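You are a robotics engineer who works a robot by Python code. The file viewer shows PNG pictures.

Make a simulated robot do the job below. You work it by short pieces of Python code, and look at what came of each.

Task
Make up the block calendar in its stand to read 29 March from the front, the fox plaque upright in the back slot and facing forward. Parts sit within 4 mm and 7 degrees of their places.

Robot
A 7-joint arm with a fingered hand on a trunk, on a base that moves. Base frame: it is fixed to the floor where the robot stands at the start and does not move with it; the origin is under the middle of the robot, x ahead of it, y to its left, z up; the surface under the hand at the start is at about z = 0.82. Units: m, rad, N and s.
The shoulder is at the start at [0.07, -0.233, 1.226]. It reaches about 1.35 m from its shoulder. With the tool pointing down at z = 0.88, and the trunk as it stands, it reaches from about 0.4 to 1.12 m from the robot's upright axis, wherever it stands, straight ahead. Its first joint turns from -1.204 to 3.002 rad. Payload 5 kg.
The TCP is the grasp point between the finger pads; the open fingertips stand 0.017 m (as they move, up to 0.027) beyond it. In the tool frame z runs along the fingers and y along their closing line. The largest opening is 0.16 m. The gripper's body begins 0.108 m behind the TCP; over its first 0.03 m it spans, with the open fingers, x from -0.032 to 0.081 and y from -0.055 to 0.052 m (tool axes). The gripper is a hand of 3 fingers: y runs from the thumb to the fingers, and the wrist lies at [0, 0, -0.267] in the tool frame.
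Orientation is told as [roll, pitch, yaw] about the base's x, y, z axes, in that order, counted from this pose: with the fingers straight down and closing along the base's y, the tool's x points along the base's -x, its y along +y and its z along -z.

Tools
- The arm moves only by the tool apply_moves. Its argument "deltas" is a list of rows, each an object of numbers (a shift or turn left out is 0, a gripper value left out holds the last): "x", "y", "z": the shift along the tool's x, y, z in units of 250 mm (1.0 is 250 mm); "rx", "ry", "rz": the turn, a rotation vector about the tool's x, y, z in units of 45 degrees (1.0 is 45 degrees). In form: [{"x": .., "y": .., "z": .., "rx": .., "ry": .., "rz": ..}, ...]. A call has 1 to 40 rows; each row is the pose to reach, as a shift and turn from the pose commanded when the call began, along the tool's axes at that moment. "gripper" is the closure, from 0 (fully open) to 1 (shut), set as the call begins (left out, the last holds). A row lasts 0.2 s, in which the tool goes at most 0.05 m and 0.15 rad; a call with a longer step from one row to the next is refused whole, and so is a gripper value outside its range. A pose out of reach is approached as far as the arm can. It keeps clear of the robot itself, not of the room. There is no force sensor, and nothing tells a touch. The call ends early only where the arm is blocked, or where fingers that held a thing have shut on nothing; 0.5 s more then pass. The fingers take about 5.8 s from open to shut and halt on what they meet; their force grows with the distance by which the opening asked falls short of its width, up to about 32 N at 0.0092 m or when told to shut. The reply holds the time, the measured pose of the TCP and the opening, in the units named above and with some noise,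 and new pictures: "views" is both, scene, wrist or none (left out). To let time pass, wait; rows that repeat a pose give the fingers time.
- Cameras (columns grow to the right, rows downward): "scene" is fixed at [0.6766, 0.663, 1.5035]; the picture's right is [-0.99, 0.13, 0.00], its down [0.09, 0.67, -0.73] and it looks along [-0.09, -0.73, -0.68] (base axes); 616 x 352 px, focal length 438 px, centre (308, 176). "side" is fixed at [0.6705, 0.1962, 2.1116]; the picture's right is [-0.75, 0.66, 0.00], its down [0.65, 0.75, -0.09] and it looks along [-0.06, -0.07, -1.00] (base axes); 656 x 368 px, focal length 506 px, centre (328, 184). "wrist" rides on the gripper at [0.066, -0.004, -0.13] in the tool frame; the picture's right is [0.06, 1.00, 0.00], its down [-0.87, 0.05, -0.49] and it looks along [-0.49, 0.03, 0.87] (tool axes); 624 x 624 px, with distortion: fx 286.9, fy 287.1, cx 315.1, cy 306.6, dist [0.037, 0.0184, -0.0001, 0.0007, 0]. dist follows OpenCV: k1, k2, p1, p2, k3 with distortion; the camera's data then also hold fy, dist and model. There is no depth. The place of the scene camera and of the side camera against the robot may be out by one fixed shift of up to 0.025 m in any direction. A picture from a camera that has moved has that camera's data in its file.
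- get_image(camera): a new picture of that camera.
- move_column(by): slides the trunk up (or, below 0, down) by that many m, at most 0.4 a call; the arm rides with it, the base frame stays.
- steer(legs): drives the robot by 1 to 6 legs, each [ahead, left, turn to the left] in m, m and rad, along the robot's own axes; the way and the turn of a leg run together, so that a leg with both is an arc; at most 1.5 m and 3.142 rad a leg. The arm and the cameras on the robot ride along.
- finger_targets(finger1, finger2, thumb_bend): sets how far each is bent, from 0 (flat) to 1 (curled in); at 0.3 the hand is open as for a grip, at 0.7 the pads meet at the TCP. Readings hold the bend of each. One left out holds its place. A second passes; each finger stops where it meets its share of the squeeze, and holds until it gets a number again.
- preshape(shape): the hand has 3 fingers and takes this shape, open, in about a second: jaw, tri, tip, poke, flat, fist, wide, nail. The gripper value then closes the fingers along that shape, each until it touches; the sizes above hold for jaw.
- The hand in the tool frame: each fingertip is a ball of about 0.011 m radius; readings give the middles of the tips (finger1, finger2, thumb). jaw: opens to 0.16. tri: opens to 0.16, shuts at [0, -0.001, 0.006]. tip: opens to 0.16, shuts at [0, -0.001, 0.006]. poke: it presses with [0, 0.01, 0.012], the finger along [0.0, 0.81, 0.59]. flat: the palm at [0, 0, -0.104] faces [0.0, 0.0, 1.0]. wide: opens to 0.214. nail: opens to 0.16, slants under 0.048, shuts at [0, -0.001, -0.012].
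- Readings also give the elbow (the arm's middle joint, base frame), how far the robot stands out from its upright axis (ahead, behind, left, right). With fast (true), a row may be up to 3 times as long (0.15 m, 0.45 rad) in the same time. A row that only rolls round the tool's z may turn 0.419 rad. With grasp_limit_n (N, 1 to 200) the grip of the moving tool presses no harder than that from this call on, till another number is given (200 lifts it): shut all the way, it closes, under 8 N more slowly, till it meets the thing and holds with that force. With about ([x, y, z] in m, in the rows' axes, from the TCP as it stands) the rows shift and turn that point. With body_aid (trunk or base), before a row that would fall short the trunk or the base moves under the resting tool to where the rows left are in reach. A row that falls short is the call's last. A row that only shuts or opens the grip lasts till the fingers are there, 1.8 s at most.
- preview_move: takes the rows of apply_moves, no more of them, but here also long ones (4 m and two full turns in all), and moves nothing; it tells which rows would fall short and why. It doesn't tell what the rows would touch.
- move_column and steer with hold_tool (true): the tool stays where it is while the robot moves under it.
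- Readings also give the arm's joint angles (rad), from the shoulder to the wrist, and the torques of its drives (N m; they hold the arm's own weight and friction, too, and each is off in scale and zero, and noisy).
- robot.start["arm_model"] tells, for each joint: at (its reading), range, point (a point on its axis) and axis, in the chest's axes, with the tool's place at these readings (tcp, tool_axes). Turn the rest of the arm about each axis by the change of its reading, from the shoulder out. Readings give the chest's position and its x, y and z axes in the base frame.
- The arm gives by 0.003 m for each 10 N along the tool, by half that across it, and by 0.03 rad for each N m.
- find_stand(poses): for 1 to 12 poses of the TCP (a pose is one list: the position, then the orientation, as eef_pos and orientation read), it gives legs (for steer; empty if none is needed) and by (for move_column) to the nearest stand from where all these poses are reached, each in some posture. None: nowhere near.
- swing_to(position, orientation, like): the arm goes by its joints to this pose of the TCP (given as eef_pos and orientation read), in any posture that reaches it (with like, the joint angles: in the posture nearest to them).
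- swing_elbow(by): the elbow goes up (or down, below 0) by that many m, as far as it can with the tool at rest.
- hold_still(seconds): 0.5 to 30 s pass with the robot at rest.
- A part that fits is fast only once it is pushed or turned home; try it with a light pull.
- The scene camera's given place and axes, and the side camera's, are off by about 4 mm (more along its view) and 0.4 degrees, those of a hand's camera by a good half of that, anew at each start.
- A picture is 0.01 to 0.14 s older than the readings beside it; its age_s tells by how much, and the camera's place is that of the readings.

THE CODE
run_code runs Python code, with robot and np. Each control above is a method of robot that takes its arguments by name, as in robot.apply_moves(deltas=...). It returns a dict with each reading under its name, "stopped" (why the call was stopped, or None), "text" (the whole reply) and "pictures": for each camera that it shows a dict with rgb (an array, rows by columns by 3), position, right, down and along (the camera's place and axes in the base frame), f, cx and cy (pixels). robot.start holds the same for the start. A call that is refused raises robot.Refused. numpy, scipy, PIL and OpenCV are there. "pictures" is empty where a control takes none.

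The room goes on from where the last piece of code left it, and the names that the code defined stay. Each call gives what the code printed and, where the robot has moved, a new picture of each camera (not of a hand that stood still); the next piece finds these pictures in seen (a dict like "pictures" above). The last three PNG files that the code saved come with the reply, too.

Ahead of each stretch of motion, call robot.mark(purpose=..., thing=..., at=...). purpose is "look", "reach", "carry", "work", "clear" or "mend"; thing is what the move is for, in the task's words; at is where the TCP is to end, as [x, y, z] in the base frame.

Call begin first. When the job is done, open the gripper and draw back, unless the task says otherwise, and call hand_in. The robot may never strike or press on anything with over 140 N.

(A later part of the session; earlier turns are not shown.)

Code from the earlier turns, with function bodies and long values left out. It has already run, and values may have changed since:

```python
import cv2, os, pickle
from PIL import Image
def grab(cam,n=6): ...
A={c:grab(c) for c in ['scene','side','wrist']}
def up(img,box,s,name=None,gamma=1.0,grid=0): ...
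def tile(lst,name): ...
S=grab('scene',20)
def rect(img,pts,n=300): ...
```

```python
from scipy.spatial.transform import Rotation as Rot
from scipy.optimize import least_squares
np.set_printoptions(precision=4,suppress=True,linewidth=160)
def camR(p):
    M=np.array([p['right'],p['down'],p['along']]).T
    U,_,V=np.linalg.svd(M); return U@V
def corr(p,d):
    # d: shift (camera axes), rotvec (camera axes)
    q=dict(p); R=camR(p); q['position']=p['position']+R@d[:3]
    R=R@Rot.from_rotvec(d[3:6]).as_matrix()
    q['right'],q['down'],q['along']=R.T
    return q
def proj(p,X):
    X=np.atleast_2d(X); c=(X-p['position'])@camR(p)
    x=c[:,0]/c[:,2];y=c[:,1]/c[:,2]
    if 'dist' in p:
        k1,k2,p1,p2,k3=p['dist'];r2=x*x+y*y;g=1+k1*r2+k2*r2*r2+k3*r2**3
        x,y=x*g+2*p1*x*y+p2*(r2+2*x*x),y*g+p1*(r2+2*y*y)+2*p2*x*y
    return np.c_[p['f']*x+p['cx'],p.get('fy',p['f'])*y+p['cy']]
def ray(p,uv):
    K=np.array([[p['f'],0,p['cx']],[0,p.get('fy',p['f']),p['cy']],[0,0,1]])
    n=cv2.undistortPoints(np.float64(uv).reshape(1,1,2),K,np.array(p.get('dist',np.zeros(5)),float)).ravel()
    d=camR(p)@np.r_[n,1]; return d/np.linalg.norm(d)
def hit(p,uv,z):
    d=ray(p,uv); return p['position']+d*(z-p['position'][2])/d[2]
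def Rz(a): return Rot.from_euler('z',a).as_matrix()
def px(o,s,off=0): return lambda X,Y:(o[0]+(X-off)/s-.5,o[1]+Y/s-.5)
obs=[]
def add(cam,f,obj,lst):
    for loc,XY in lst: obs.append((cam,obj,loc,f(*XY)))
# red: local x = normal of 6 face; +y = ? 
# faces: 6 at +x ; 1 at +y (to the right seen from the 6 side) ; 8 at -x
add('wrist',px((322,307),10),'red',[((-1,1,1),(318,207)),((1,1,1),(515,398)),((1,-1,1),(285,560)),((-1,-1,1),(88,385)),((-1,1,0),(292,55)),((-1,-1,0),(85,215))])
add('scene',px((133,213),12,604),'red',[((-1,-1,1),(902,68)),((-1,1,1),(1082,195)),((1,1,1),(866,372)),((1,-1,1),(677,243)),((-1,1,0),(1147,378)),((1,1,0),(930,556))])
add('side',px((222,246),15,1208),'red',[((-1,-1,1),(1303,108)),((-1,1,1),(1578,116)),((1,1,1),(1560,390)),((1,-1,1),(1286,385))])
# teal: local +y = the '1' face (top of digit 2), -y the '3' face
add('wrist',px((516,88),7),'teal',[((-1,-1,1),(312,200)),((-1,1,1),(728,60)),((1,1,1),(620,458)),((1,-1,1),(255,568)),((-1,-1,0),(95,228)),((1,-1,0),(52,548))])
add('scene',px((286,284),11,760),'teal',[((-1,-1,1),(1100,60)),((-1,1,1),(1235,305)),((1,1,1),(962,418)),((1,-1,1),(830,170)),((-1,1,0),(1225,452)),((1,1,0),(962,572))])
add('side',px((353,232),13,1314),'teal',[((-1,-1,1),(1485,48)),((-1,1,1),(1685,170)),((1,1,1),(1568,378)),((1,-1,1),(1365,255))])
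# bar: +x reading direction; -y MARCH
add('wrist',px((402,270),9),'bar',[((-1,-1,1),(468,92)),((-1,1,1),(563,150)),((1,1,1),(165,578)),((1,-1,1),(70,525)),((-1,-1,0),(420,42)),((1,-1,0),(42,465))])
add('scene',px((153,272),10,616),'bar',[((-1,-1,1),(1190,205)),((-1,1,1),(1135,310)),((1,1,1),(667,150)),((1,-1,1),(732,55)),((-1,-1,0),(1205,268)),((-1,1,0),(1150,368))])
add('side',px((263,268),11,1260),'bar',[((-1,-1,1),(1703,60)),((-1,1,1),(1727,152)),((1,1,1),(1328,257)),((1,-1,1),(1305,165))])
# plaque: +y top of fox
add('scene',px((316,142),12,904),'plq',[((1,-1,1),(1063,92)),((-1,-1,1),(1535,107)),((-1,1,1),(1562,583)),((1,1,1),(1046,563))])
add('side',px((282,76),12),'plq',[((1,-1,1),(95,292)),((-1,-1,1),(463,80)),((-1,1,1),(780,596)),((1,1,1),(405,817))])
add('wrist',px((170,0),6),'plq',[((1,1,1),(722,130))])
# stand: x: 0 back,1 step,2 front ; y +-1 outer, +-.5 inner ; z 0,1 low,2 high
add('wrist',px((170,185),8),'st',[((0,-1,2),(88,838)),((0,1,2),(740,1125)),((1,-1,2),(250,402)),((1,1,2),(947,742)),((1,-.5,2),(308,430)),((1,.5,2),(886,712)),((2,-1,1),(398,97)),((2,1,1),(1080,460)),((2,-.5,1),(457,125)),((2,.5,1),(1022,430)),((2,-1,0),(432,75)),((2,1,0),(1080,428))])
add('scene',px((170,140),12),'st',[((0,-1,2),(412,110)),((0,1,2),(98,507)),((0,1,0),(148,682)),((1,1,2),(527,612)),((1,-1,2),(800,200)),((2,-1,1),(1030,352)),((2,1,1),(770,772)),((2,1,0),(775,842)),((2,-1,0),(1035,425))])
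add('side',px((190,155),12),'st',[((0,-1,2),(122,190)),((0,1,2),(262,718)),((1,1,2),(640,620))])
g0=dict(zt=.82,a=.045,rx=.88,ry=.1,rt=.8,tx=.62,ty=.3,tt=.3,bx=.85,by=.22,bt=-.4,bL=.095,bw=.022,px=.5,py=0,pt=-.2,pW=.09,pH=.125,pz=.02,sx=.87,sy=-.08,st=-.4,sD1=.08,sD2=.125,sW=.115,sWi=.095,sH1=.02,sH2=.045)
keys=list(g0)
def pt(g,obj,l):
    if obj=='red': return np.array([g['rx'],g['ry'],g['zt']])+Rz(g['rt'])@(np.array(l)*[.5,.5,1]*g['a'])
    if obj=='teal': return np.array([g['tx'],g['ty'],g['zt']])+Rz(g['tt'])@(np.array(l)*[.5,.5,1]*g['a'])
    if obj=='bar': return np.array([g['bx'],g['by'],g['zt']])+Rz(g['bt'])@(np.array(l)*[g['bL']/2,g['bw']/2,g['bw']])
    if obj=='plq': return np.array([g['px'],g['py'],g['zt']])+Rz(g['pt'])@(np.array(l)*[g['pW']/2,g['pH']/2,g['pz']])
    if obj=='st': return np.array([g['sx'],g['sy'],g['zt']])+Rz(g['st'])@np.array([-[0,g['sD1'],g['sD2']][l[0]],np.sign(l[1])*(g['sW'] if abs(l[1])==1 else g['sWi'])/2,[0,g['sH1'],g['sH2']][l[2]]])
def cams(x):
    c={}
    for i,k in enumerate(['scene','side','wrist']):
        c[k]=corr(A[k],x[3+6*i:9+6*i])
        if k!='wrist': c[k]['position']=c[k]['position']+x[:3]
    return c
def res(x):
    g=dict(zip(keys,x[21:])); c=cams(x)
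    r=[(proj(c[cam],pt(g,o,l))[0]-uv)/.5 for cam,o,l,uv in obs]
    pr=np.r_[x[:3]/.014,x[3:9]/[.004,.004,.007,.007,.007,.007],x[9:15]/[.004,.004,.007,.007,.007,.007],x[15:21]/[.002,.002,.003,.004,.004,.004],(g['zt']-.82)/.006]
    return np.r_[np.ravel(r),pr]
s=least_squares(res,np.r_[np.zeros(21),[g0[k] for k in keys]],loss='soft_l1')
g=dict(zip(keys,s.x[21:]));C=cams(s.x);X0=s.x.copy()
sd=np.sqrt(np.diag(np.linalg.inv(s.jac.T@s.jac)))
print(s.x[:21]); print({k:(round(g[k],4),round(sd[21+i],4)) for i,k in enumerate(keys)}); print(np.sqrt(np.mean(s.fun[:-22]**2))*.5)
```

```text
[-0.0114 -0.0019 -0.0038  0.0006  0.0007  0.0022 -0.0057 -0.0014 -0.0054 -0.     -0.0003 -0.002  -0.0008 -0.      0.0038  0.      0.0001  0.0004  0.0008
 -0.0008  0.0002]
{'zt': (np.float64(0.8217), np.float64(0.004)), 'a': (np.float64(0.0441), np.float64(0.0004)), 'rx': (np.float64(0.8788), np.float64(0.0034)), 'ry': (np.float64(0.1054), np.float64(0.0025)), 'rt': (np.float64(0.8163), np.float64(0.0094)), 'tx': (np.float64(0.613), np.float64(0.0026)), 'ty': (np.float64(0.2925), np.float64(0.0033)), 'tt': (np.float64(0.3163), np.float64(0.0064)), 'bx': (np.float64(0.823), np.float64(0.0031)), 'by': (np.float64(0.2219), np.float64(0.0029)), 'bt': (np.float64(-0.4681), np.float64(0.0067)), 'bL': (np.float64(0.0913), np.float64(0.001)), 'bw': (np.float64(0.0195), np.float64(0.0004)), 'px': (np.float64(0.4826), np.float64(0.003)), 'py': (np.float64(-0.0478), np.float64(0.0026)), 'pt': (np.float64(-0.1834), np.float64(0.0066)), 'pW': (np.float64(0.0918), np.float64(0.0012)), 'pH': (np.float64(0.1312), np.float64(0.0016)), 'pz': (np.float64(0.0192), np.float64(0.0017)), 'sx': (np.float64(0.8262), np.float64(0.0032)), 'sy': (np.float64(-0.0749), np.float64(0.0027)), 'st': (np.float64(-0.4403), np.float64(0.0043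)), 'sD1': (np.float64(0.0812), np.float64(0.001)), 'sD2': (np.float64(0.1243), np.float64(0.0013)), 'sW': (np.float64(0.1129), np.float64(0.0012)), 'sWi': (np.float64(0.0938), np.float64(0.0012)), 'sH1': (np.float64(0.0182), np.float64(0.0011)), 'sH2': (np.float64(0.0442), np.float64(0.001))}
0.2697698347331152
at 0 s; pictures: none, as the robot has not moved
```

```python
def S2B(p,g=g): return np.array([g['sx'],g['sy'],g['zt']])+np.asarray(p)@Rz(g['st']).T
def B2S(p,g=g): return (np.asarray(p)-np.array([g['sx'],g['sy'],g['zt']]))@Rz(g['st'])
fw=px((170,185),8); fs=px((170,140),12); fd=px((190,155),12)
L={'backin':([(170,810),(712,1056)],[(437,155),(183,480)],[(188,222),(292,650)]),
'divback':([(205,770),(728,1003)],[(475,185),(238,490)],[(225,215),(337,642)]),
'divfront':([(228,700),(762,952)],[(530,210),(305,510)],[(285,205),(390,620)]),
'divbot':([(238,692),(770,938)],[(540,235),(335,510)],[]),
'lipback':([(330,440),(880,712)],[(770,272),(545,598)],[]),
'lipfront':([(335,418),(893,697)],[(785,275),(555,610)],[]),
'stepbot':([(378,380),(912,642)],[(795,370),(598,680)],[]),
'ribback':([(412,303),(940,578)],[(862,382),(660,695)],[]),
'ribfront':([(420,285),(948,560)],[(880,385),(680,697)],[]),
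'flipback':([(462,155),(1008,450)],[(965,410),(775,720)],[]),
'flipfront':([(472,125),(1022,425)],[(1010,410),(800,740)],[])}
for k,v in L.items():
    M=[];b=[]
    for cam,f,pts in zip(['wrist','scene','side'],[fw,fs,fd],v):
        o=B2S(C[cam]['position'])
        for p in pts:
            d=ray(C[cam],f(*p))@Rz(g['st']); n=np.array([d[2],-d[0]]);n/=np.linalg.norm(n)
            M.append(n);b.append(n@o[[0,2]])
    x=np.linalg.lstsq(np.array(M),np.array(b),rcond=None)[0]
    # scene: far end lies on the inner wall
    o=B2S(C['scene']['position']);d=ray(C['scene'],fs(*v[1][0]))@Rz(g['st']); e=o+d*(-g['sWi']/2-o[1])/d[1]
    print(k,x,e,[np.mean([B2S(hit(C['wrist'],fw(*p),g['zt']+e[2]))[0] for p in v[0]]).round(4)])
print([B2S(C[c]['position']) for c in C])
def ortho(p,z,T,xr,yr,r=.0002):
    xs=np.arange(xr[1],xr[0],-r);ys=np.arange(yr[1],yr[0],-r)
    Xg,Yg=np.meshgrid(xs,ys,indexing='ij')
    uv=proj(p,T(np.c_[Xg.ravel(),Yg.ravel(),np.full(Xg.size,z)])).reshape(*Xg.shape,2).astype(np.float32)
    return cv2.remap(p['rgb'],uv[...,0],uv[...,1],cv2.INTER_CUBIC)
for n,uv in [('green',(118,195)),]: print(n,hit(C['wrist'],uv,g['zt']+.01))
print('blue',hit(C['scene'],(295,58),g['zt']+.01))
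print('table',[hit(C['side'],uv,g['zt']) for uv in [(444,252),(297,0),(250,365),(8,0),(205,367)]], hit(C['scene'],(379,33),g['zt']))
f=px((316,142),12,904)
print('board',[ (hit(C['scene'],f(*p),g['zt']+.003)-[g['px'],g['py'],0])@Rz(g['pt']) for p in [(985,658),(1610,684),(1130,650),(1190,650),(1420,662),(1470,662)]])
f=px((282,76),12)
print('board',[ (hit(C['side'],f(*p),g['zt']+.003)-[g['px'],g['py'],0])@Rz(g['pt']) for p in [(392,888),(835,635),(35,290),(475,45)]])
print('rails',[ (hit(C['side'],f(*p),g['zt']+.013)-[g['px'],g['py'],0])@Rz(g['pt']) for p in [(497,822),(532,802),(700,705),(735,688),(140,235),(345,120)]])
```

```text
backin [-0.0107  0.0442] [-0.0109 -0.0469  0.0439] [np.float64(-0.0103)]
divback [-0.0184  0.0401] [-0.0179 -0.0469  0.0384] [np.float64(-0.0172)]
divfront [-0.03    0.0378] [-0.0288 -0.0469  0.0352] [np.float64(-0.0281)]
divbot [-0.0135  0.0049] [-0.0299 -0.0469  0.0294] [np.float64(-0.0274)]
lipback [-0.0734  0.0264] [-0.0777 -0.0469  0.0333] [np.float64(-0.0764)]
lipfront [-0.0784  0.0297] [-0.0808 -0.0469  0.0334] [np.float64(-0.08)]
stepbot [-0.0777  0.0042] [-0.0799 -0.0469  0.0094] [np.float64(-0.0797)]
ribback [-0.0928  0.0083] [-0.0938 -0.0469  0.0103] [np.float64(-0.0935)]
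ribfront [-0.0958  0.0074] [-0.0975 -0.0469  0.0106] [np.float64(-0.0969)]
flipback [-0.1222  0.0233] [-0.1146 -0.0469  0.0092] [np.float64(-0.118)]
flipfront [-0.1239  0.0131] [-0.124  -0.0469  0.012 ] [np.float64(-0.1236)]
[array([-0.4596,  0.5959,  0.6761]), array([-0.2659,  0.1721,  1.2881]), array([-0.2266,  0.0161,  0.3795])]
green [ 0.6991 -0.1933  0.8317]
blue [ 0.548  -0.5838  0.8317]
table [array([0.4754, 0.4288, 0.8217]), array([ 0.322 , -0.3161,  0.8217]), array([1.0245, 0.3174, 0.8217]), array([ 0.8975, -0.82  ,  0.8217]), array([1.1115, 0.2477, 0.8217])] [ 0.2386 -0.745   0.8217]
board [array([0.0558, 0.0743, 0.8247]), array([-0.0553,  0.0739,  0.8247]), array([0.03  , 0.0707, 0.8247]), array([0.0193, 0.0701, 0.8247]), array([-0.0217,  0.0705,  0.8247]), array([-0.0306,  0.07  ,  0.8247])]
board [array([0.0553, 0.0748, 0.8247]), array([-0.0545,  0.0761,  0.8247]), array([ 0.0553, -0.0769,  0.8247]), array([-0.054 , -0.075 ,  0.8247])]
rails [array([0.0295, 0.0755, 0.8347]), array([0.0209, 0.0756, 0.8347]), array([-0.0206,  0.0759,  0.8347]), array([-0.0288,  0.0766,  0.8347]), array([ 0.0304, -0.0731,  0.8347]), array([-0.0202, -0.0724,  0.8347])]
at 0 s; pictures: none, as the robot has not moved
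```

```python
AM=robot.start['arm_model']; qa=np.array(AM['at']); QR=np.array(AM['range']); AP=np.array(AM['point']); AX=np.array(AM['axis']); AX/=np.linalg.norm(AX,axis=1)[:,None]
CH=np.array(robot.start['chest position']); CR=np.array(robot.start['chest axes']).T
def fk(q,ch=CH,full=False):
    R=np.eye(3);t=np.zeros(3);pts=[];axs=[]
    for i in range(7):
        pts.append(R@AP[i]+t);axs.append(R@AX[i])
        Ri=Rot.from_rotvec(AX[i]*(q[i]-qa[i])).as_matrix()
        t=t+R@(AP[i]-Ri@AP[i]);R=R@Ri
    p=ch+CR@(R@np.array(AM['tcp'])+t);Rt=CR@R@np.array(AM['tool_axes']).T
    if full: return p,Rt,ch+np.array(pts)@CR.T,np.array(axs)@CR.T
    return p,Rt
print(fk(qa,full=True))
R0=np.diag([-1.,1,-1])
def o2R(o): return Rot.from_euler('xyz',o).as_matrix()@R0
def R2o(R): return Rot.from_matrix(R@R0.T).as_euler('xyz')
d2r=np.pi/180
def TR(phi,tilt=0,roll=0):
    # phi: heading of tool y (deg); tilt>0: hand leans to phi+90 (camera lower); roll>0: hand leans to the fingers' side
    return Rz((phi-90)*d2r)@Rot.from_euler('x',-roll*d2r).as_matrix()@Rot.from_euler('y',-tilt*d2r).as_matrix()@R0
print(TR(18,45),TR(90,0,15))
cmd=[np.array(robot.start['eef_pos']),o2R([0,0,0])]
def row(p,R,base=None):
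    p0,Rb=base or cmd
    d=Rb.T@(p-p0)/.25; r=Rot.from_matrix(Rb.T@R).as_rotvec()/(np.pi/4)
    return dict(zip(['x','y','z','rx','ry','rz'],map(float,np.r_[d,r])))
zt=g['zt']
r=robot.preview_move(deltas=[row(np.array([g['bx'],g['by'],zt+.1]),TR(63.2)),row(np.array([g['bx'],g['by'],zt+.02]),TR(63.2)),row(S2B([-.11,0,.1]),TR(-25.2,0,-15)),row(S2B([-.11,0,.03]),TR(-25.2,0,-15))])
print(r)
```

```text
(array([0.6883, 0.0437, 1.0762]), array([[-1.    ,  0.0001,  0.0038],
       [ 0.0001,  1.    , -0.0015],
       [-0.0038, -0.0015, -1.    ]]), array([[ 0.0705, -0.144 ,  1.2258],
       [ 0.0705, -0.2319,  1.2258],
       [ 0.2148, -0.2838,  1.2955],
       [ 0.5645, -0.3691,  1.458 ],
       [ 0.6497,  0.0471,  1.4292],
       [ 0.6873,  0.0441,  1.3429],
       [ 0.6875,  0.044 ,  1.2879]]), array([[ 0.    , -1.    ,  0.    ],
       [ 0.435 ,  0.0001, -0.9005],
       [ 0.8569, -0.3075,  0.4139],
       [-0.3885,  0.1426,  0.9104],
       [ 0.9137, -0.0686,  0.4007],
       [ 0.0755,  0.9971, -0.0013],
       [ 0.0038, -0.0015, -1.    ]]))
[[-0.2185  0.9511  0.2185]
 [ 0.6725  0.309  -0.6725]
 [-0.7071  0.     -0.7071]] [[-1.      0.      0.    ]
 [ 0.      0.9659 -0.2588]
 [ 0.     -0.2588 -0.9659]]
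{'stopped': None, 'text': 'would fall short: row 3, 4 (row 3: joint 5, 7 at its end (1 is at the shoulder); short by 0.085 m and 0.471 rad; another posture of the arm reaches the last pose; with body_aid the robot looks for a place from which the rows are in reach)\nfingertips at the last pose, as now bent (base frame): [[0.812, -0.052, 0.868], [0.799, -0.079, 0.868], [0.646, 0.01, 0.823]]', 'would fall short': 'row 3, 4 (row 3: joint 5, 7 at its end (1 is at the shoulder); short by 0.085 m and 0.471 rad; another posture of the arm reaches the last pose; with body_aid the robot looks for a place from which the rows are in reach)', 'fingertips at the last pose, as now bent (base frame)': [[0.812, -0.052, 0.868], [0.799, -0.079, 0.868], [0.646, 0.01, 0.823]], 'pictures': {}}
at 0 s; pictures: scene, wrist, side
```

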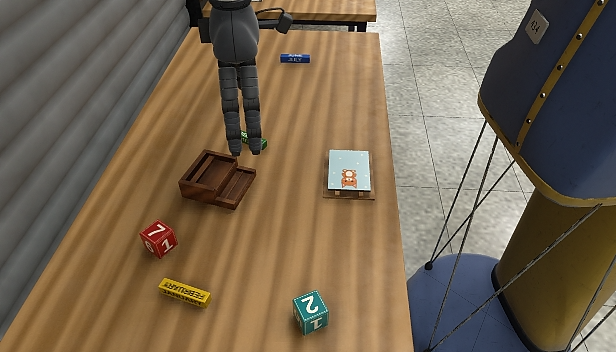

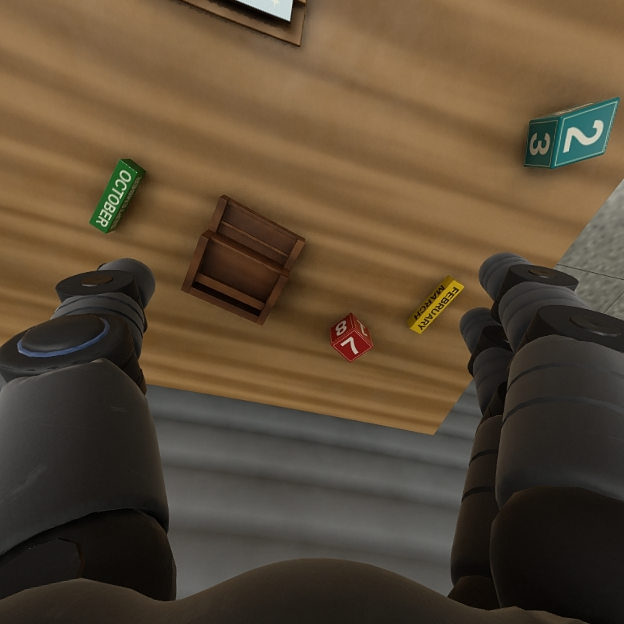

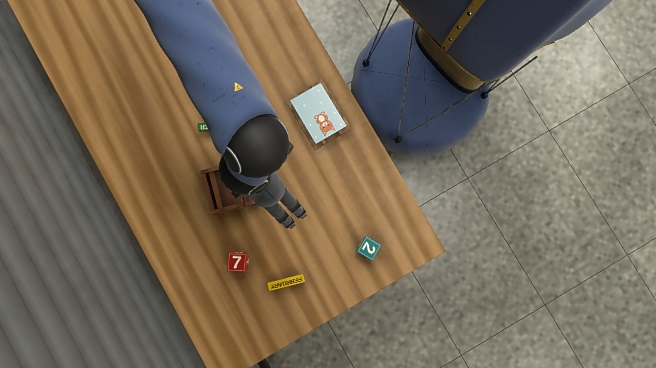

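```python
def ik(p,R,q0,ch=CH,w=.02,qref=None):
    mid=QR.mean(1);half=(QR[:,1]-QR[:,0])/2
    def f(q):
        pp,RR=fk(q,ch)
        return np.r_[(pp-p)*10,Rot.from_matrix(RR@R.T).as_rotvec()*3,w*((q-mid)/half)**4,.003*(q-q0)]
    s=least_squares(f,np.clip(q0,QR[:,0]+1e-3,QR[:,1]-1e-3),bounds=(QR[:,0],QR[:,1]),max_nfev=60)
    return s.x,np.linalg.norm(s.fun[:6])
st=g['st']/d2r
Rplq=np.c_[[0,0,1],Rz(g['st'])@[0,-1,0],Rz(g['st'])@[1,0,0]]
K={'bar pick':([g['bx'],g['by'],zt+.02],TR(243.2),-1),
'bar put':(S2B([-.11,0,.03]),TR(180+st,0,15),.5),
'teal pick':([g['tx'],g['ty'],zt+.03],TR(18,45),2.5),
'teal put':(S2B([-.055,.023,.06]),TR(270+st,-45),-1),
'red p1':([g['rx'],g['ry'],zt+.03],TR(46.8,-45),2),
'red p1b':([g['rx'],g['ry'],zt+.03],TR(226.8,45),-1),
'red s1':([g['rx'],g['ry'],zt+.03],TR(46.8,45),2),
'red s1b':([g['rx'],g['ry'],zt+.03],TR(226.8,-45),-1),
'red s1c':([.72,.2,zt+.03],TR(20,45),2),
'red p2c':([.72,.2,zt+.03],TR(20,-45),2),
'red s1d':([.72,.2,zt+.03],TR(215,45),-1),
'red p2d':([.72,.2,zt+.03],TR(215,-45),-1),
'red put':(S2B([-.052,-.028,.06]),TR(180+st,45),0),
'plq pick':([g['px'],g['py']+.03,zt+.022],TR(-10.5),2.9),
'plq pick-':([g['px'],g['py']+.03,zt+.022],TR(-10.5),-2.9),
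'plq put':(S2B([-.02,0,.11]),Rplq,-1),
'plq pickB':([g['px'],g['py']+.03,zt+.022],TR(169.5),0),
'plq putB':(S2B([-.02,0,.11]),Rplq@Rz(np.pi),2),
}
for dz in [0,.15,.3]:
    print('dz',dz)
    for k,(p,R,j7) in K.items():
        q0=np.array([1.5,.4,-1.3,1.6,-1,.3,j7]); q,e=ik(np.array(p),R,q0,CH+[0,0,dz])
        print('%-10s'%k,q.round(2),round(e,3),'margin',np.minimum(q-QR[:,0],QR[:,1]-q).min().round(2),'elbow',fk(q,CH+[0,0,dz],True)[2][3].round(2))
```

```text
dz 0
bar pick   [ 1.81 -0.12 -2.07  1.23 -1.15  0.4  -1.3 ] 0.0 margin 0.28 elbow [ 0.61 -0.13  1.34]
bar put    [ 1.96  0.27 -2.14  1.95 -1.14 -0.05  0.48] 0.0 margin 0.33 elbow [ 0.59 -0.35  1.41]
teal pick  [ 1.93 -0.4  -2.05  1.53 -1.47  0.3   3.  ] 1.07 margin 0.0 elbow [0.55 0.02 1.39]
teal put   [ 2.05 -0.01 -2.34  1.98 -1.25 -0.4  -0.76] 0.0 margin 0.21 elbow [ 0.58 -0.2   1.46]
red p1     [ 1.68  0.03 -2.24  0.83 -0.95  1.3   1.78] 0.0 margin 0.32 elbow [ 0.63 -0.22  1.26]
red p1b    [ 1.68  0.04 -2.25  0.84 -0.92  1.3  -1.33] 0.0 margin 0.32 elbow [ 0.63 -0.22  1.27]
red s1     [ 1.88 -0.3  -2.32  1.35 -1.38 -0.08  2.36] 0.0 margin 0.08 elbow [ 0.58 -0.04  1.36]
red s1b    [ 1.89 -0.3  -2.33  1.36 -1.37 -0.08 -0.78] 0.0 margin 0.09 elbow [ 0.58 -0.04  1.36]
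red s1c    [ 1.94 -0.4  -2.22  1.43 -1.47  0.27  2.85] 0.582 margin 0.0 elbow [0.55 0.02 1.39]
red p2c    [ 1.35  0.4  -1.47  1.61 -1.    0.32  2.46] 0.0 margin 0.47 elbow [ 0.59 -0.41  1.11]
red s1d    [ 1.53  0.31 -1.73  1.47 -0.92  0.62 -0.86] 0.0 margin 0.55 elbow [ 0.62 -0.37  1.2 ]
red p2d    [ 1.94 -0.4  -2.19  1.51 -1.47  0.11 -0.42] 0.384 margin 0.0 elbow [0.55 0.02 1.39]
red put    [ 1.29  0.94 -1.39  2.   -0.81 -0.07 -0.17] 0.0 margin 0.51 elbow [ 0.42 -0.66  1.13]
plq pick   [ 1.37  0.66 -1.46  2.21 -1.47  0.01  3.  ] 1.309 margin 0.0 elbow [ 0.53 -0.54  1.14]
plq pick-  [ 1.94  0.33 -2.05  2.36 -1.08  0.01 -2.58] 0.0 margin 0.16 elbow [ 0.58 -0.38  1.41]
plq put    [ 1.55  0.41 -2.12  2.03 -0.   -2.01 -2.58] 0.234 margin 0.0 elbow [ 0.6  -0.42  1.19]
plq pickB  [ 1.93  0.33 -2.04  2.36 -1.09  0.01  0.56] 0.0 margin 0.16 elbow [ 0.58 -0.38  1.4 ]
plq putB   [ 1.55  0.41 -2.12  2.03 -0.   -2.01  0.57] 0.234 margin 0.0 elbow [ 0.6  -0.42  1.19]
dz 0.15
bar pick   [ 1.57 -0.13 -2.03  1.1  -1.16  0.2  -1.4 ] 0.0 margin 0.27 elbow [ 0.62 -0.12  1.36]
bar put    [ 1.68  0.28 -2.12  1.84 -1.15 -0.27  0.41] 0.0 margin 0.32 elbow [ 0.62 -0.35  1.42]
teal pick  [ 1.64 -0.4  -2.12  1.41 -1.47  0.07  3.  ] 1.136 margin 0.0 elbow [0.57 0.02 1.39]
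teal put   [ 1.77 -0.02 -2.37  1.84 -1.29 -0.6  -0.76] 0.0 margin 0.17 elbow [ 0.63 -0.19  1.46]
red p1     [ 1.49 -0.04 -2.35  0.64 -0.8   1.32  1.79] 0.0 margin 0.22 elbow [ 0.63 -0.18  1.3 ]
red p1b    [ 1.49 -0.04 -2.35  0.65 -0.77  1.31 -1.32] 0.0 margin 0.21 elbow [ 0.63 -0.18  1.31]
red s1     [ 1.6  -0.29 -2.29  1.17 -1.41 -0.31  2.31] 0.0 margin 0.05 elbow [ 0.6  -0.05  1.36]
red s1b    [ 1.6  -0.29 -2.3   1.17 -1.4  -0.3  -0.83] 0.0 margin 0.06 elbow [ 0.6  -0.04  1.37]
red s1c    [ 1.66 -0.4  -2.27  1.29 -1.47  0.07  2.85] 0.635 margin 0.0 elbow [0.58 0.01 1.4 ]
red p2c    [ 1.18  0.36 -1.49  1.46 -0.96  0.25  2.27] 0.0 margin 0.5 elbow [ 0.57 -0.39  1.17]
red s1d    [ 1.35  0.26 -1.74  1.32 -0.93  0.55 -1.04] 0.0 margin 0.54 elbow [ 0.61 -0.34  1.25]
red p2d    [ 1.66 -0.4  -2.26  1.36 -1.47 -0.1  -0.42] 0.448 margin 0.0 elbow [0.58 0.01 1.4 ]
red put    [ 1.01  0.89 -1.32  1.88 -0.71 -0.14 -0.41] 0.0 margin 0.63 elbow [ 0.4  -0.64  1.18]
plq pick   [ 1.03  0.63 -1.41  2.14 -1.47 -0.37  3.  ] 0.923 margin 0.0 elbow [ 0.48 -0.53  1.14]
plq pick-  [ 1.66  0.31 -2.13  2.23 -1.09 -0.25 -2.69] 0.0 margin 0.28 elbow [ 0.62 -0.37  1.4 ]
plq put    [ 1.42  0.28 -2.28  1.83 -0.   -2.01 -2.38] 0.137 margin 0.0 elbow [ 0.61 -0.36  1.27]
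plq pickB  [ 1.63  0.32 -2.1   2.23 -1.12 -0.25  0.45] 0.0 margin 0.29 elbow [ 0.61 -0.38  1.39]
plq putB   [ 1.42  0.28 -2.28  1.83 -0.   -2.01  0.76] 0.137 margin 0.0 elbow [ 0.61 -0.36  1.27]
dz 0.3
bar pick   [ 1.3  -0.18 -1.92  0.82 -1.17  0.01 -1.63] 0.0 margin 0.22 elbow [ 0.59 -0.1   1.37]
bar put    [ 1.38  0.29 -2.02  1.64 -1.13 -0.47  0.23] 0.0 margin 0.33 elbow [ 0.6  -0.36  1.41]
teal pick  [ 1.34 -0.4  -2.15  1.18 -1.47 -0.2   2.92] 1.15 margin 0.0 elbow [0.56 0.02 1.39]
teal put   [ 1.44  0.06 -2.27  1.61 -1.31 -0.84 -0.93] 0.0 margin 0.16 elbow [ 0.63 -0.23  1.43]
red p1     [ 1.21 -0.14 -2.57  0.26 -0.24  1.47  2.18] 0.039 margin 0.0 elbow [ 0.58 -0.13  1.3 ]
red p1b    [ 1.21 -0.14 -2.57  0.26 -0.24  1.47 -0.96] 0.039 margin 0.0 elbow [ 0.58 -0.13  1.3 ]
red s1     [ 1.17 -0.2  -1.85  0.83 -1.44 -0.91  1.96] 0.0 margin 0.03 elbow [ 0.57 -0.08  1.3 ]
red s1b    [ 1.19 -0.22 -1.92  0.83 -1.42 -0.85 -1.15] 0.0 margin 0.04 elbow [ 0.57 -0.08  1.31]
red s1c    [ 1.36 -0.4  -2.27  1.02 -1.47 -0.17  2.74] 0.659 margin 0.0 elbow [0.56 0.01 1.4 ]
red p2c    [ 1.02  0.28 -1.5   1.23 -0.92  0.24  2.04] 0.0 margin 0.54 elbow [ 0.54 -0.35  1.24]
red s1d    [ 1.18  0.16 -1.76  1.06 -0.93  0.54 -1.26] 0.0 margin 0.53 elbow [ 0.58 -0.29  1.3 ]
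red p2d    [ 1.34 -0.4  -2.27  1.09 -1.47 -0.35 -0.54] 0.435 margin 0.0 elbow [0.56 0.01 1.39]
red put    [ 0.81  0.8  -1.3   1.69 -0.59 -0.13 -0.64] 0.0 margin 0.83 elbow [ 0.38 -0.61  1.25]
plq pick   [ 0.81  0.53 -1.42  1.96 -1.47 -0.66  3.  ] 0.403 margin 0.0 elbow [ 0.44 -0.48  1.18]
plq pick-  [ 1.4   0.31 -2.18  2.02 -1.03 -0.42 -2.88] 0.0 margin 0.12 elbow [ 0.6  -0.37  1.41]
plq put    [ 1.12  0.24 -2.1   1.53 -0.58 -2.01 -1.87] 0.0 margin 0.0 elbow [ 0.56 -0.33  1.27]
plq pickB  [ 1.33  0.35 -2.07  2.02 -1.12 -0.45  0.23] 0.0 margin 0.34 elbow [ 0.59 -0.4   1.38]
plq putB   [ 1.13  0.24 -2.12  1.53 -0.54 -2.    1.25] 0.0 margin 0.0 elbow [ 0.56 -0.33  1.27]
at 0 s; pictures: none, as the robot has not moved
```

```python
def tobody(p,R,b):
    Rb=Rz(b[2]); return Rb.T@(np.array(p)-[b[0],b[1],0]),Rb.T@R
def test(b,dz,names,verbose=False):
    out=[]
    for k in names:
        p,R,j7=K[k]; p,R=tobody(p,R,b)
        q0=np.array([1.5,.4,-1.6,1.6,-1,.0,j7]); q,e=ik(p,R,q0,CH+[0,0,dz])
        m=np.minimum(q-QR[:,0],QR[:,1]-q).min()-e
        out.append(m)
        if verbose: print('%-10s'%k,q.round(2),round(e,3),'margin',m.round(2),'elbow',fk(q,CH+[0,0,dz],True)[2][3].round(2))
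    return np.array(out)
K['teal put+']=(K['teal put'][0],K['teal put'][1],2.5)
K['teal pick-']=(K['teal pick'][0],K['teal pick'][1],-2.9)
names=['bar pick','bar put','teal pick','teal pick-','teal put','red p1','red s1','red p1b','red s1b','red put','plq pick-','plq put']
print(names)
import time;t=time.time()
for b in [(0,.35,0),(0,.5,0),(0,.65,0),(.1,.5,0),(.1,.65,0),(.1,.5,-.3),(.1,.65,-.3),(.15,.75,-.4),(0.1,.5,.3)]:
  for dz in [0,.15]:
    print(b,dz,test(b,dz,names).round(2))
print(time.time()-t)
```

```text
['bar pick', 'bar put', 'teal pick', 'teal pick-', 'teal put', 'red p1', 'red s1', 'red p1b', 'red s1b', 'red put', 'plq pick-', 'plq put']
(0, 0.35, 0) 0 [ 0.32  0.24 -0.41 -0.06  0.22 -0.09  0.17 -0.09  0.18  0.61 -0.57  0.19]
(0, 0.35, 0) 0.15 [ 0.34  0.32 -0.47 -0.02  0.36 -0.08  0.17 -0.08  0.17  0.75 -0.69  0.11]
(0, 0.5, 0) 0 [ 0.29  0.21 -0.35 -0.16  0.37 -0.45  0.18 -0.45  0.18  0.5  -1.31 -0.11]
(0, 0.5, 0) 0.15 [ 0.33  0.35 -0.42 -0.1   0.57 -0.41  0.22 -0.41  0.23  0.66 -1.37 -0.01]
(0, 0.65, 0) 0 [ 0.25  0.21 -0.09 -0.4   0.54 -0.86  0.24 -0.86  0.25  0.37 -2.11 -0.68]
(0, 0.65, 0) 0.15 [ 0.32  0.4  -0.17 -0.38  0.41 -0.82  0.42 -0.82  0.43  0.54 -2.07 -0.57]
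(0.1, 0.5, 0) 0 [ 0.28  0.14 -0.85  0.11  0.25 -0.01  0.14 -0.01  0.14  0.55 -1.28 -0.  ]
(0.1, 0.5, 0) 0.15 [ 0.32  0.33 -0.91 -0.    0.38 -0.    0.16 -0.    0.16  0.77 -1.21  0.02]
(0.1, 0.65, 0) 0 [ 0.22  0.13 -0.53 -0.    0.42 -0.47  0.18 -0.47  0.18  0.32 -2.14 -0.36]
(0.1, 0.65, 0) 0.15 [ 0.3   0.41 -0.6  -0.19  0.36 -0.37  0.34 -0.37  0.35  0.58 -1.94 -0.41]
(0.1, 0.5, -0.3) 0 [ 0.34  0.29 -0.5  -0.01  0.38 -0.26  0.22 -0.26  0.22  0.52 -1.21 -0.  ]
(0.1, 0.5, -0.3) 0.15 [ 0.36  0.36 -0.57  0.02  0.5  -0.26  0.22 -0.26  0.22  0.6  -1.26 -0.  ]
(0.1, 0.65, -0.3) 0 [ 0.31  0.28 -0.24 -0.22  0.54 -0.68  0.26 -0.68  0.27  0.43 -1.97 -0.64]
(0.1, 0.65, -0.3) 0.15 [ 0.34  0.39 -0.31 -0.15  0.39 -0.67  0.37 -0.67  0.38  0.52 -1.97 -0.74]
(0.15, 0.75, -0.4) 0 [ 0.31  0.3  -0.08 -0.34  0.38 -0.88  0.34 -0.88  0.35  0.4  -2.44 -0.52]
(0.15, 0.75, -0.4) 0.15 [ 0.35  0.42 -0.15 -0.4   0.26 -0.87  0.57 -0.87  0.59  0.49 -2.43 -0.52]
(0.1, 0.5, 0.3) 0 [ 0.15  0.28 -1.13 -0.01  0.16 -0.   -0.   -0.   -0.    0.6  -1.55  0.08]
(0.1, 0.5, 0.3) 0.15 [ 0.27  0.4  -1.17 -0.    0.29  0.16  0.09  0.14  0.09  0.75 -1.3  -0.21]
8.903664588928223
at 0 s; pictures: none, as the robot has not moved
```

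```python
QF=QR.copy();QF[6]=[-20,20]
def ik(p,R,q0,ch=CH,w=.02,Q=QF):
    mid=Q.mean(1);half=(Q[:,1]-Q[:,0])/2
    def f(q):
        pp,RR=fk(q,ch)
        return np.r_[(pp-p)*10,Rot.from_matrix(RR@R.T).as_rotvec()*3,w*((q-mid)/half)**4,.001*(q-q0)]
    s=least_squares(f,np.clip(q0,Q[:,0]+1e-3,Q[:,1]-1e-3),bounds=(Q[:,0],Q[:,1]),max_nfev=60)
    return s.x,np.linalg.norm(s.fun[:6])
def test(b,dz,names,verbose=False):
    out=[];j=[]
    for k in names:
        p,R,j7=K[k]; p,R=tobody(p,R,b)
        q0=np.array([1.5,.4,-1.6,1.6,-1,.0,j7]); q,e=ik(p,R,q0,CH+[0,0,dz])
        m=np.minimum(q-QF[:,0],QF[:,1]-q).min()-e
        out.append(m);j.append(q[6])
        if verbose: print('%-10s'%k,q.round(2),round(e,3),'margin',m.round(2),'elbow',fk(q,CH+[0,0,dz],True)[2][3].round(2))
    return np.array(out),np.array(j)
names=['bar pick','bar put','teal pick-','teal put','red p1','red s1','red put','plq pick-','plq put']
print(names)
for b in [(0,.25,0),(0,.35,0),(0,.5,0),(.08,.3,0),(.08,.4,0),(.1,.5,0),(.15,.55,0),(.12,.45,-.3),(.15,.6,.2),(-.05,.25,0),(-.1,.3,.3)]:
  for dz in [0,.15]:
    m,j=test(b,dz,names);print(b,dz,m.round(2),j.round(2))
```

```text
['bar pick', 'bar put', 'teal pick-', 'teal put', 'red p1', 'red s1', 'red put', 'plq pick-', 'plq put']
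(0, 0.25, 0) 0 [ 0.34  0.27 -0.    0.21  0.09  0.17  0.64  0.05  0.1 ] [-1.41  0.11 -3.12 -1.15  1.52  2.34 -0.47 -3.07 -1.94]
(0, 0.25, 0) 0.15 [ 0.35  0.31 -0.    0.22  0.08  0.16  0.75  0.19  0.05] [-1.49  0.01 -3.11 -1.27  1.49  2.31 -0.63 -3.2  -1.65]
(0, 0.35, 0) 0 [ 0.32  0.25  0.13  0.22 -0.09  0.18  0.6   0.09  0.19] [-1.51 -0.1  -3.07 -1.48  1.28  2.24 -0.6  -3.34 -1.58]
(0, 0.35, 0) 0.15 [ 0.34  0.32  0.09  0.35 -0.08  0.18  0.72  0.23  0.11] [-1.59 -0.2  -3.05 -1.8   1.34  2.19 -0.74 -3.46 -1.35]
(0, 0.5, 0) 0 [ 0.29  0.22  0.06  0.37 -0.45  0.18  0.5  -0.   -0.11] [-1.71 -0.43 -3.09 -2.06  0.91  1.96 -0.85 -3.76 -0.9 ]
(0, 0.5, 0) 0.15 [ 0.33  0.35 -0.    0.57 -0.41  0.23  0.64  0.23 -0.01] [-1.79 -0.53 -3.05 -2.44  1.07  1.83 -0.94 -3.85 -0.71]
(0.08, 0.3, 0) 0 [ 0.34  0.23  0.03  0.17  0.28  0.11  0.52 -0.35  0.02] [-1.31  0.12 -2.91 -1.06  1.46  2.5  -0.5  -3.19 -1.86]
(0.08, 0.3, 0) 0.15 [ 0.35  0.29  0.    0.18  0.32  0.12  0.64  0.06 -0.  ] [-1.4   0.01 -2.89 -1.18  1.37  2.5  -0.67 -3.25 -1.74]
(0.08, 0.4, 0) 0 [ 0.31  0.2   0.15  0.19  0.09  0.12  0.61 -0.09  0.11] [-1.45 -0.13 -2.88 -1.51  1.27  2.37 -0.65 -3.45 -1.49]
(0.08, 0.4, 0) 0.15 [0.34 0.3  0.08 0.36 0.16 0.15 0.77 0.13 0.  ] [-1.53 -0.25 -2.85 -1.95  1.2   2.35 -0.78 -3.57 -1.28]
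(0.1, 0.5, 0) 0 [ 0.28  0.15  0.11  0.25 -0.01  0.14  0.54  0.07 -0.  ] [-1.58 -0.37 -2.84 -1.98  0.84  2.2  -0.82 -3.73 -1.04]
(0.1, 0.5, 0) 0.15 [ 0.32  0.33 -0.    0.38  0.    0.16  0.73  0.2   0.02] [-1.66 -0.49 -2.8  -2.41  1.06  2.14 -0.9  -3.86 -0.96]
(0.15, 0.55, 0) 0 [ 0.25  0.08  0.01  0.21 -0.    0.12  0.62  0.07 -0.18] [-1.6  -0.48 -2.71 -2.17  0.89  2.18 -0.86 -3.9  -1.04]
(0.15, 0.55, 0) 0.15 [ 0.31  0.36 -0.    0.34  0.06  0.16  0.77  0.2  -0.17] [-1.69 -0.6  -2.68 -2.57  0.97  2.1  -0.95 -4.01 -0.86]
(0.12, 0.45, -0.3) 0 [ 0.36  0.29 -0.    0.31 -0.04  0.22  0.55  0.08  0.17] [-1.53 -0.23 -2.96 -1.74  1.1   2.23 -0.73 -3.56 -1.27]
(0.12, 0.45, -0.3) 0.15 [ 0.36  0.35 -0.05  0.44 -0.05  0.2   0.62  0.22  0.08] [-1.62 -0.36 -2.95 -2.29  1.09  2.17 -0.88 -3.69 -1.12]
(0.15, 0.6, 0.2) 0 [ 0.12  0.35 -0.42  0.22 -0.18  0.01  0.66  0.14  0.06] [-1.71 -0.59 -2.73 -2.39  0.88  2.01 -0.88 -4.12 -0.72]
(0.15, 0.6, 0.2) 0.15 [ 0.26  0.46 -0.37  0.35  0.02  0.18  0.79  0.26 -0.41] [-1.79 -0.69 -2.71 -2.57  0.83  1.82 -0.83 -4.17 -0.78]
(-0.05, 0.25, 0) 0 [ 0.33  0.28  0.01  0.23 -0.09  0.18  0.63  0.16  0.18] [-1.5   0.03 -3.23 -1.29  1.69  2.22 -0.49 -3.14 -1.88]
(-0.05, 0.25, 0) 0.15 [ 0.34  0.32 -0.    0.27 -0.13  0.17  0.72  0.29  0.14] [-1.59 -0.06 -3.21 -1.47  1.7   2.16 -0.66 -3.26 -1.58]
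(-0.1, 0.3, 0.3) 0 [ 0.27  0.16  0.02  0.16 -0.26  0.13  0.71  0.01  0.22] [-1.57 -0.12 -3.15 -1.53  1.27  2.16 -0.54 -3.33 -1.57]
(-0.1, 0.3, 0.3) 0.15 [ 0.32  0.3   0.    0.36 -0.17  0.16  0.9   0.23  0.16] [-1.64 -0.21 -3.12 -1.79  1.48  2.1  -0.63 -3.44 -1.34]
at 0 s; pictures: none, as the robot has not moved
```

```python
up(A['wrist']['rgb'],(400,350,500,470),8,'a.png',.7,10)
up(A['scene']['rgb'],(150,0,320,70),8,'b.png',.6,10)
up(A['side']['rgb'],(150,300,330,368),7,'c.png',.7,10)
nw=np.array([.9805,-.1965,0])
for off in [1.04,1.08,1.12,1.2,1.3]:
    P=np.array([nw*off+np.array([.1965,.9805,0])*t for t in [.6,.8,1.0,1.2]])
    print(off,proj(C['wrist'],P).round(0).tolist(),proj(C['side'],P).round(0).tolist(),proj(C['scene'],[nw*off+np.array([.1965,.9805,0])*t for t in [-2,-2.5,-3]]).round(0).tolist())
```

```text
1.04 [[384.0, 278.0], [425.0, 288.0], [465.0, 298.0], [504.0, 307.0]] [[270.0, 343.0], [295.0, 387.0], [319.0, 431.0], [344.0, 477.0]] [[263.0, 58.0], [272.0, 27.0], [280.0, 2.0]]
1.08 [[381.0, 286.0], [421.0, 296.0], [461.0, 305.0], [500.0, 314.0]] [[262.0, 348.0], [286.0, 392.0], [311.0, 436.0], [335.0, 482.0]] [[257.0, 58.0], [267.0, 27.0], [275.0, 2.0]]
1.12 [[378.0, 293.0], [418.0, 303.0], [457.0, 312.0], [495.0, 321.0]] [[253.0, 353.0], [277.0, 397.0], [302.0, 442.0], [327.0, 487.0]] [[252.0, 57.0], [262.0, 27.0], [271.0, 2.0]]
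1.2 [[372.0, 308.0], [411.0, 317.0], [449.0, 326.0], [486.0, 334.0]] [[236.0, 363.0], [260.0, 407.0], [285.0, 452.0], [309.0, 498.0]] [[240.0, 57.0], [252.0, 26.0], [262.0, 1.0]]
1.3 [[365.0, 325.0], [402.0, 333.0], [439.0, 341.0], [475.0, 350.0]] [[215.0, 375.0], [238.0, 420.0], [263.0, 465.0], [287.0, 511.0]] [[226.0, 56.0], [240.0, 26.0], [250.0, 1.0]]
at 0 s; pictures: a.png, b.png, c.png
```

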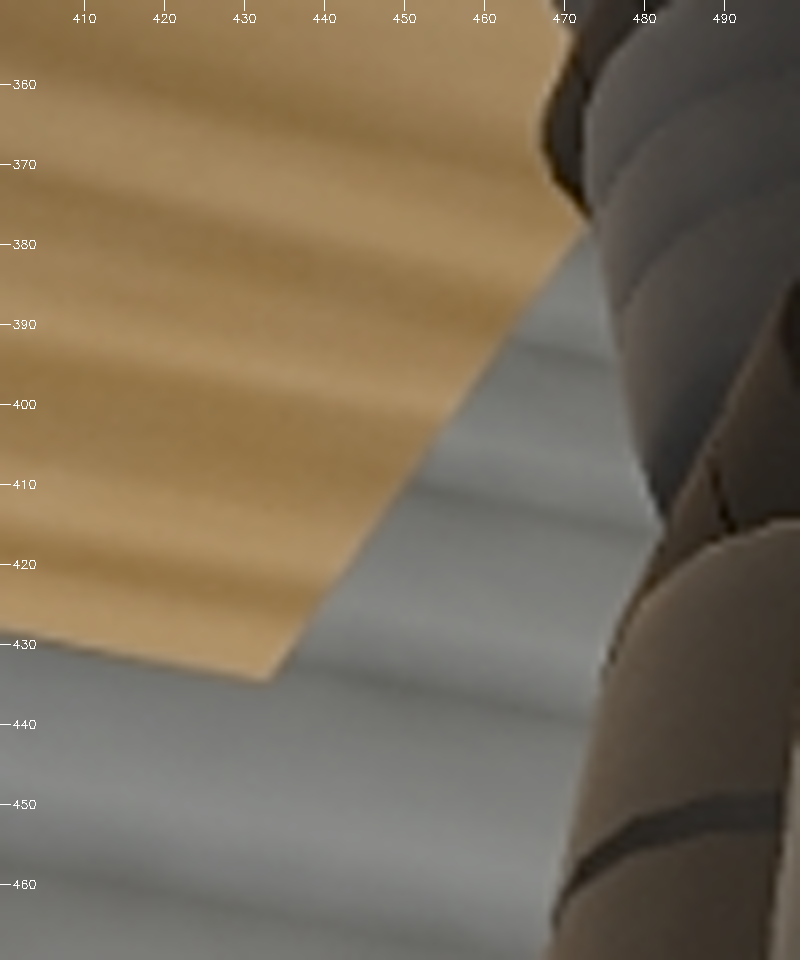

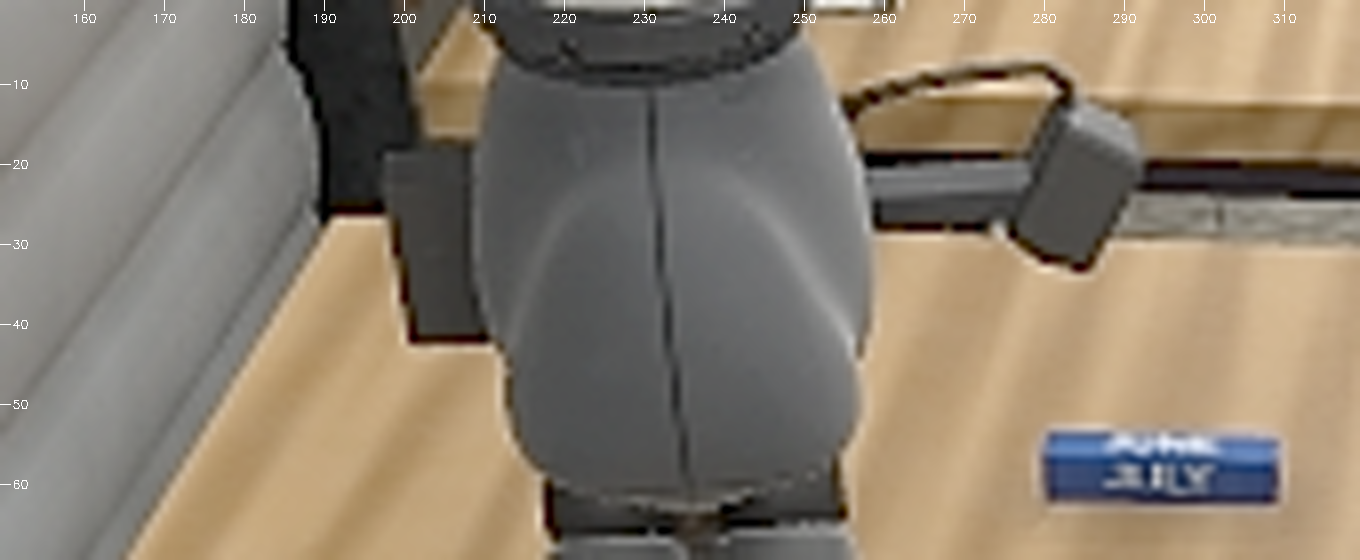

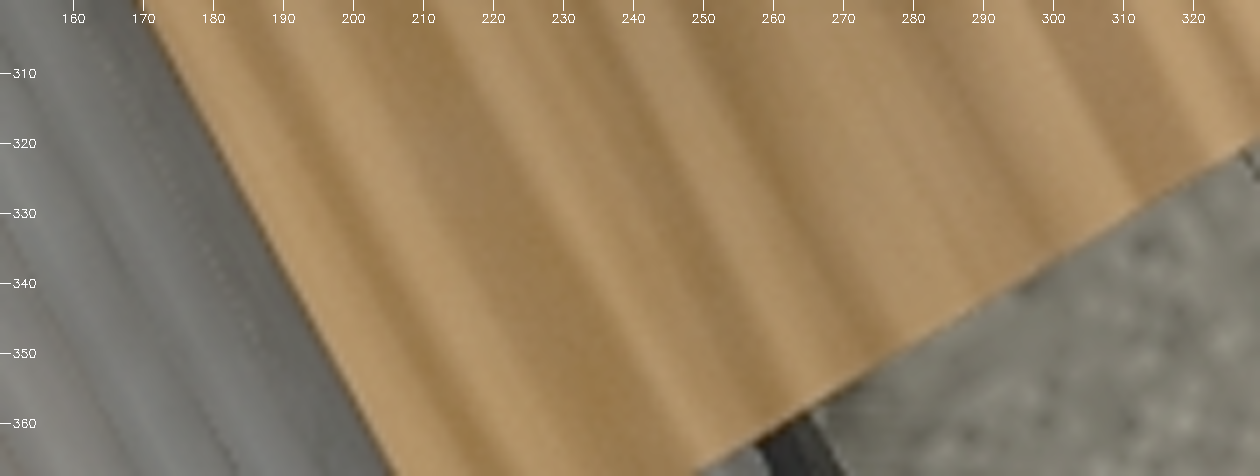

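```python
print('wall',[hit(C['side'],uv,0)@nw for uv in [(265,358.5),(270,367)]])
from scipy.spatial.transform import Slerp
from scipy.ndimage import gaussian_filter1d
def plan(wps,start=None,v=.04,w=.13,blend=1.0,ease=True):
    P=[(start or cmd)[0]]+[np.array(a[0],float) for a in wps]; Rs=Rot.from_matrix([(start or cmd)[1]]+[a[1] for a in wps])
    T=[0]
    for i,a in enumerate(wps):
        vi=a[2] if len(a)>2 else v
        T.append(T[-1]+max(np.linalg.norm(P[i+1]-P[i])/vi,(Rs[i].inv()*Rs[i+1]).magnitude()/w,1e-3))
    T=np.array(T);P=np.array(P);sl=Slerp(T,Rs)
    n=max(1,int(np.ceil(T[-1]+blend-1e-6)));out=[]
    for t in np.linspace(-blend/2,T[-1]+blend/2,n+1)[1:]:
        ts=np.clip(t+np.linspace(-blend/2,blend/2,9),0,T[-1])
        out.append((np.array([np.interp(ts,T,P[:,k]).mean() for k in range(3)]),sl(ts).mean().as_matrix()))
    return out
def rows(path,base=None):
    out=[];prev=np.zeros(3)
    for p,R in path:
        r=row(p,R,base);v=np.array([r['rx'],r['ry'],r['rz']]);n=np.linalg.norm(v)
        if n>1:
            v2=v*(n-8)/n
            if np.linalg.norm(v2-prev)<np.linalg.norm(v-prev): v=v2
        r['rx'],r['ry'],r['rz']=map(float,v);prev=v;out.append(r)
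    return out
def prev(path):
    r=robot.preview_move(deltas=rows(path)); print(len(path),'rows;',r['text']); return r
last=robot.start
def show(r):
    global last
    last=r
    p=np.array(r['eef_pos']);R=o2R(r['orientation'])
    print('t',r['time_s'],'stopped',r['stopped'],'pos',p,'err mm',((p-cmd[0])*1e3).round(1),'deg',(Rot.from_matrix(R@cmd[1].T).as_rotvec()/d2r).round(2),'w',r['grip_width'])
    print(' q',r['joint angles'],'tau',r['joint torques'],'\n tips',r['fingertips'],r['bend'],'chest',r['chest position'])
def go(path,**kw):
    r=robot.apply_moves(deltas=rows(path),**kw)
    cmd[0],cmd[1]=path[-1][0].copy(),path[-1][1].copy()
    show(r)
    if r['stopped'] or 'short' in r['text']: print(r['text'])
    return r
def simq(path,b=(0,0,0),dz=0,q=None,step=3):
    q=np.array(last['joint angles']) if q is None else q
    for i,(p,R) in enumerate(path):
        q,e=ik(*tobody(p,R,b),q,CH+[0,0,dz])
        pts=fk(q,CH+[0,0,dz],True)[2]@Rz(b[2]).T+[b[0],b[1],0]
        if i%step==0 or i==len(path)-1: print(i,q.round(2),round(e,3),'wall',(pts[3:]@nw).max().round(3),'zmin',pts[3:,2].min().round(3))
    return q
rt=g['rt']/d2r
Rr1=TR(rt,-45); cr=np.array([g['rx'],g['ry'],zt+.022])
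pr1=cr-Rr1[:,2]*.018
Rr2=TR(240,45); pr2=np.array([.74,.12,zt+.022])-Rr2[:,2]*.018
path=plan([(pr1+[0,0,.07],Rr1)])
prev(path);simq(path)
full=[(pr1+[0,0,.07],Rr1),(pr1,Rr1),(pr1+[-.02,0,.06],Rr1),((pr1+pr2)/2+[0,0,.08],Rr1@Rz(-np.pi/2)),(pr2+[0,0,.05],Rr2),(pr2,Rr2)]
prev(full);simq(full,step=1)
```

```text
wall [np.float64(1.0899023190772092), np.float64(1.088700226626056)]
10 rows; every row is in reach
fingertips at the last pose, as now bent (base frame): [[0.937, 0.173, 0.932], [0.953, 0.159, 0.911], [0.821, 0.032, 0.923]]
0 [ 2.23  0.24 -2.07  1.8  -1.1   0.59  1.57] 0.0 wall 0.692 zmin 1.278
3 [ 2.07  0.2  -2.11  1.5  -1.09  0.82  1.61] 0.0 wall 0.819 zmin 1.218
6 [ 1.91  0.13 -2.17  1.16 -1.06  1.09  1.66] 0.0 wall 0.933 zmin 1.145
9 [ 1.78  0.05 -2.28  0.88 -0.88  1.37  1.87] 0.0 wall 1.012 zmin 1.076
6 rows; every row is in reach
fingertips at the last pose, as now bent (base frame): [[0.71, 0.033, 0.841], [0.691, 0.044, 0.862], [0.793, 0.195, 0.853]]
0 [ 1.78  0.05 -2.28  0.88 -0.88  1.37  1.87] 0.0 wall 1.012 zmin 1.076
1 [ 1.69  0.03 -2.28  0.82 -0.89  1.34  1.82] 0.0 wall 1.012 zmin 1.006
2 [ 1.77  0.09 -2.2   0.95 -0.96  1.29  1.83] 0.0 wall 0.992 zmin 1.066
3 [ 1.78  0.19 -2.06  1.15 -0.99  1.13  0.34] 0.0 wall 0.943 zmin 1.086
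4 [ 1.8   0.14 -2.12  1.24 -1.02  1.15 -1.41] 0.0 wall 0.893 zmin 1.056
5 [ 1.73  0.13 -2.12  1.21 -1.03  1.11 -1.44] 0.0 wall 0.893 zmin 1.006
at 0 s; pictures: scene, wrist, side
```

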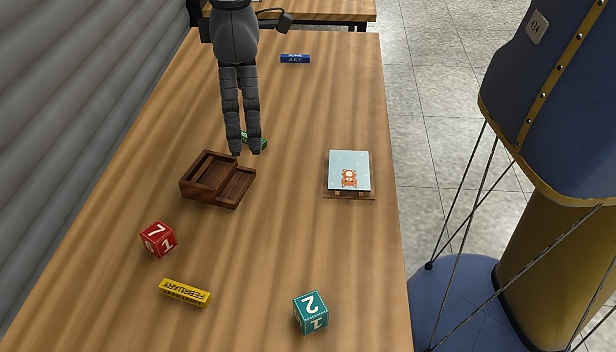

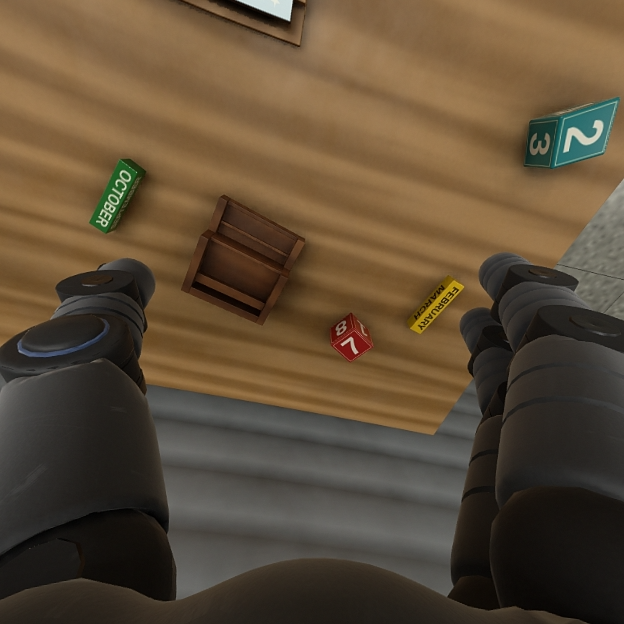

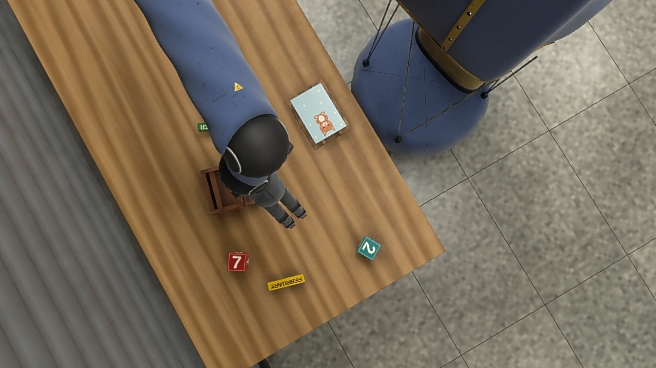

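```python
Rr1=TR(rt,-40); pr1=cr-Rr1[:,2]*.02
robot.mark(purpose='reach',thing='red number cube',at=pr1.tolist())
r=go(plan([(pr1+[0,0,.06],Rr1)]),gripper=.52)
V={}
V['r1']={c:grab(c,4) for c in ['wrist','scene','side']}
show(robot.get_image(camera='wrist')) if 'eef_pos' in robot.get_image(camera='wrist') else None
print({k:V['r1']['wrist'][k] for k in ['position','right','down','along']})
```

```text
t 3.0 stopped None pos [0.8871 0.0971 0.9189] err mm [-1.   0.5 -0.1] deg [ 0.23 -0.07  0.19] w 0.0769
 q [1.759, 0.049, -2.147, 0.866, -1.178, 1.199, 1.649] tau [63.77, 4.59, 12.47, -11.52, 0.07, 1.32, 0.02] 
 tips [[0.0154, 0.0491, 0.0057], [-0.0152, 0.0489, 0.0065], [-0.0006, -0.0507, 0.0043]] [0.51, 0.51, 0.51] chest [0.0077, -0.0034, 1.2261]
{'position': array([0.907 , 0.0703, 1.0591]), 'right': array([0.6466, 0.7615, 0.0444]), 'down': array([ 0.7546, -0.6299, -0.1838]), 'along': array([-0.1119,  0.1523, -0.982 ])}
at 3 s; pictures: scene, wrist, side
```

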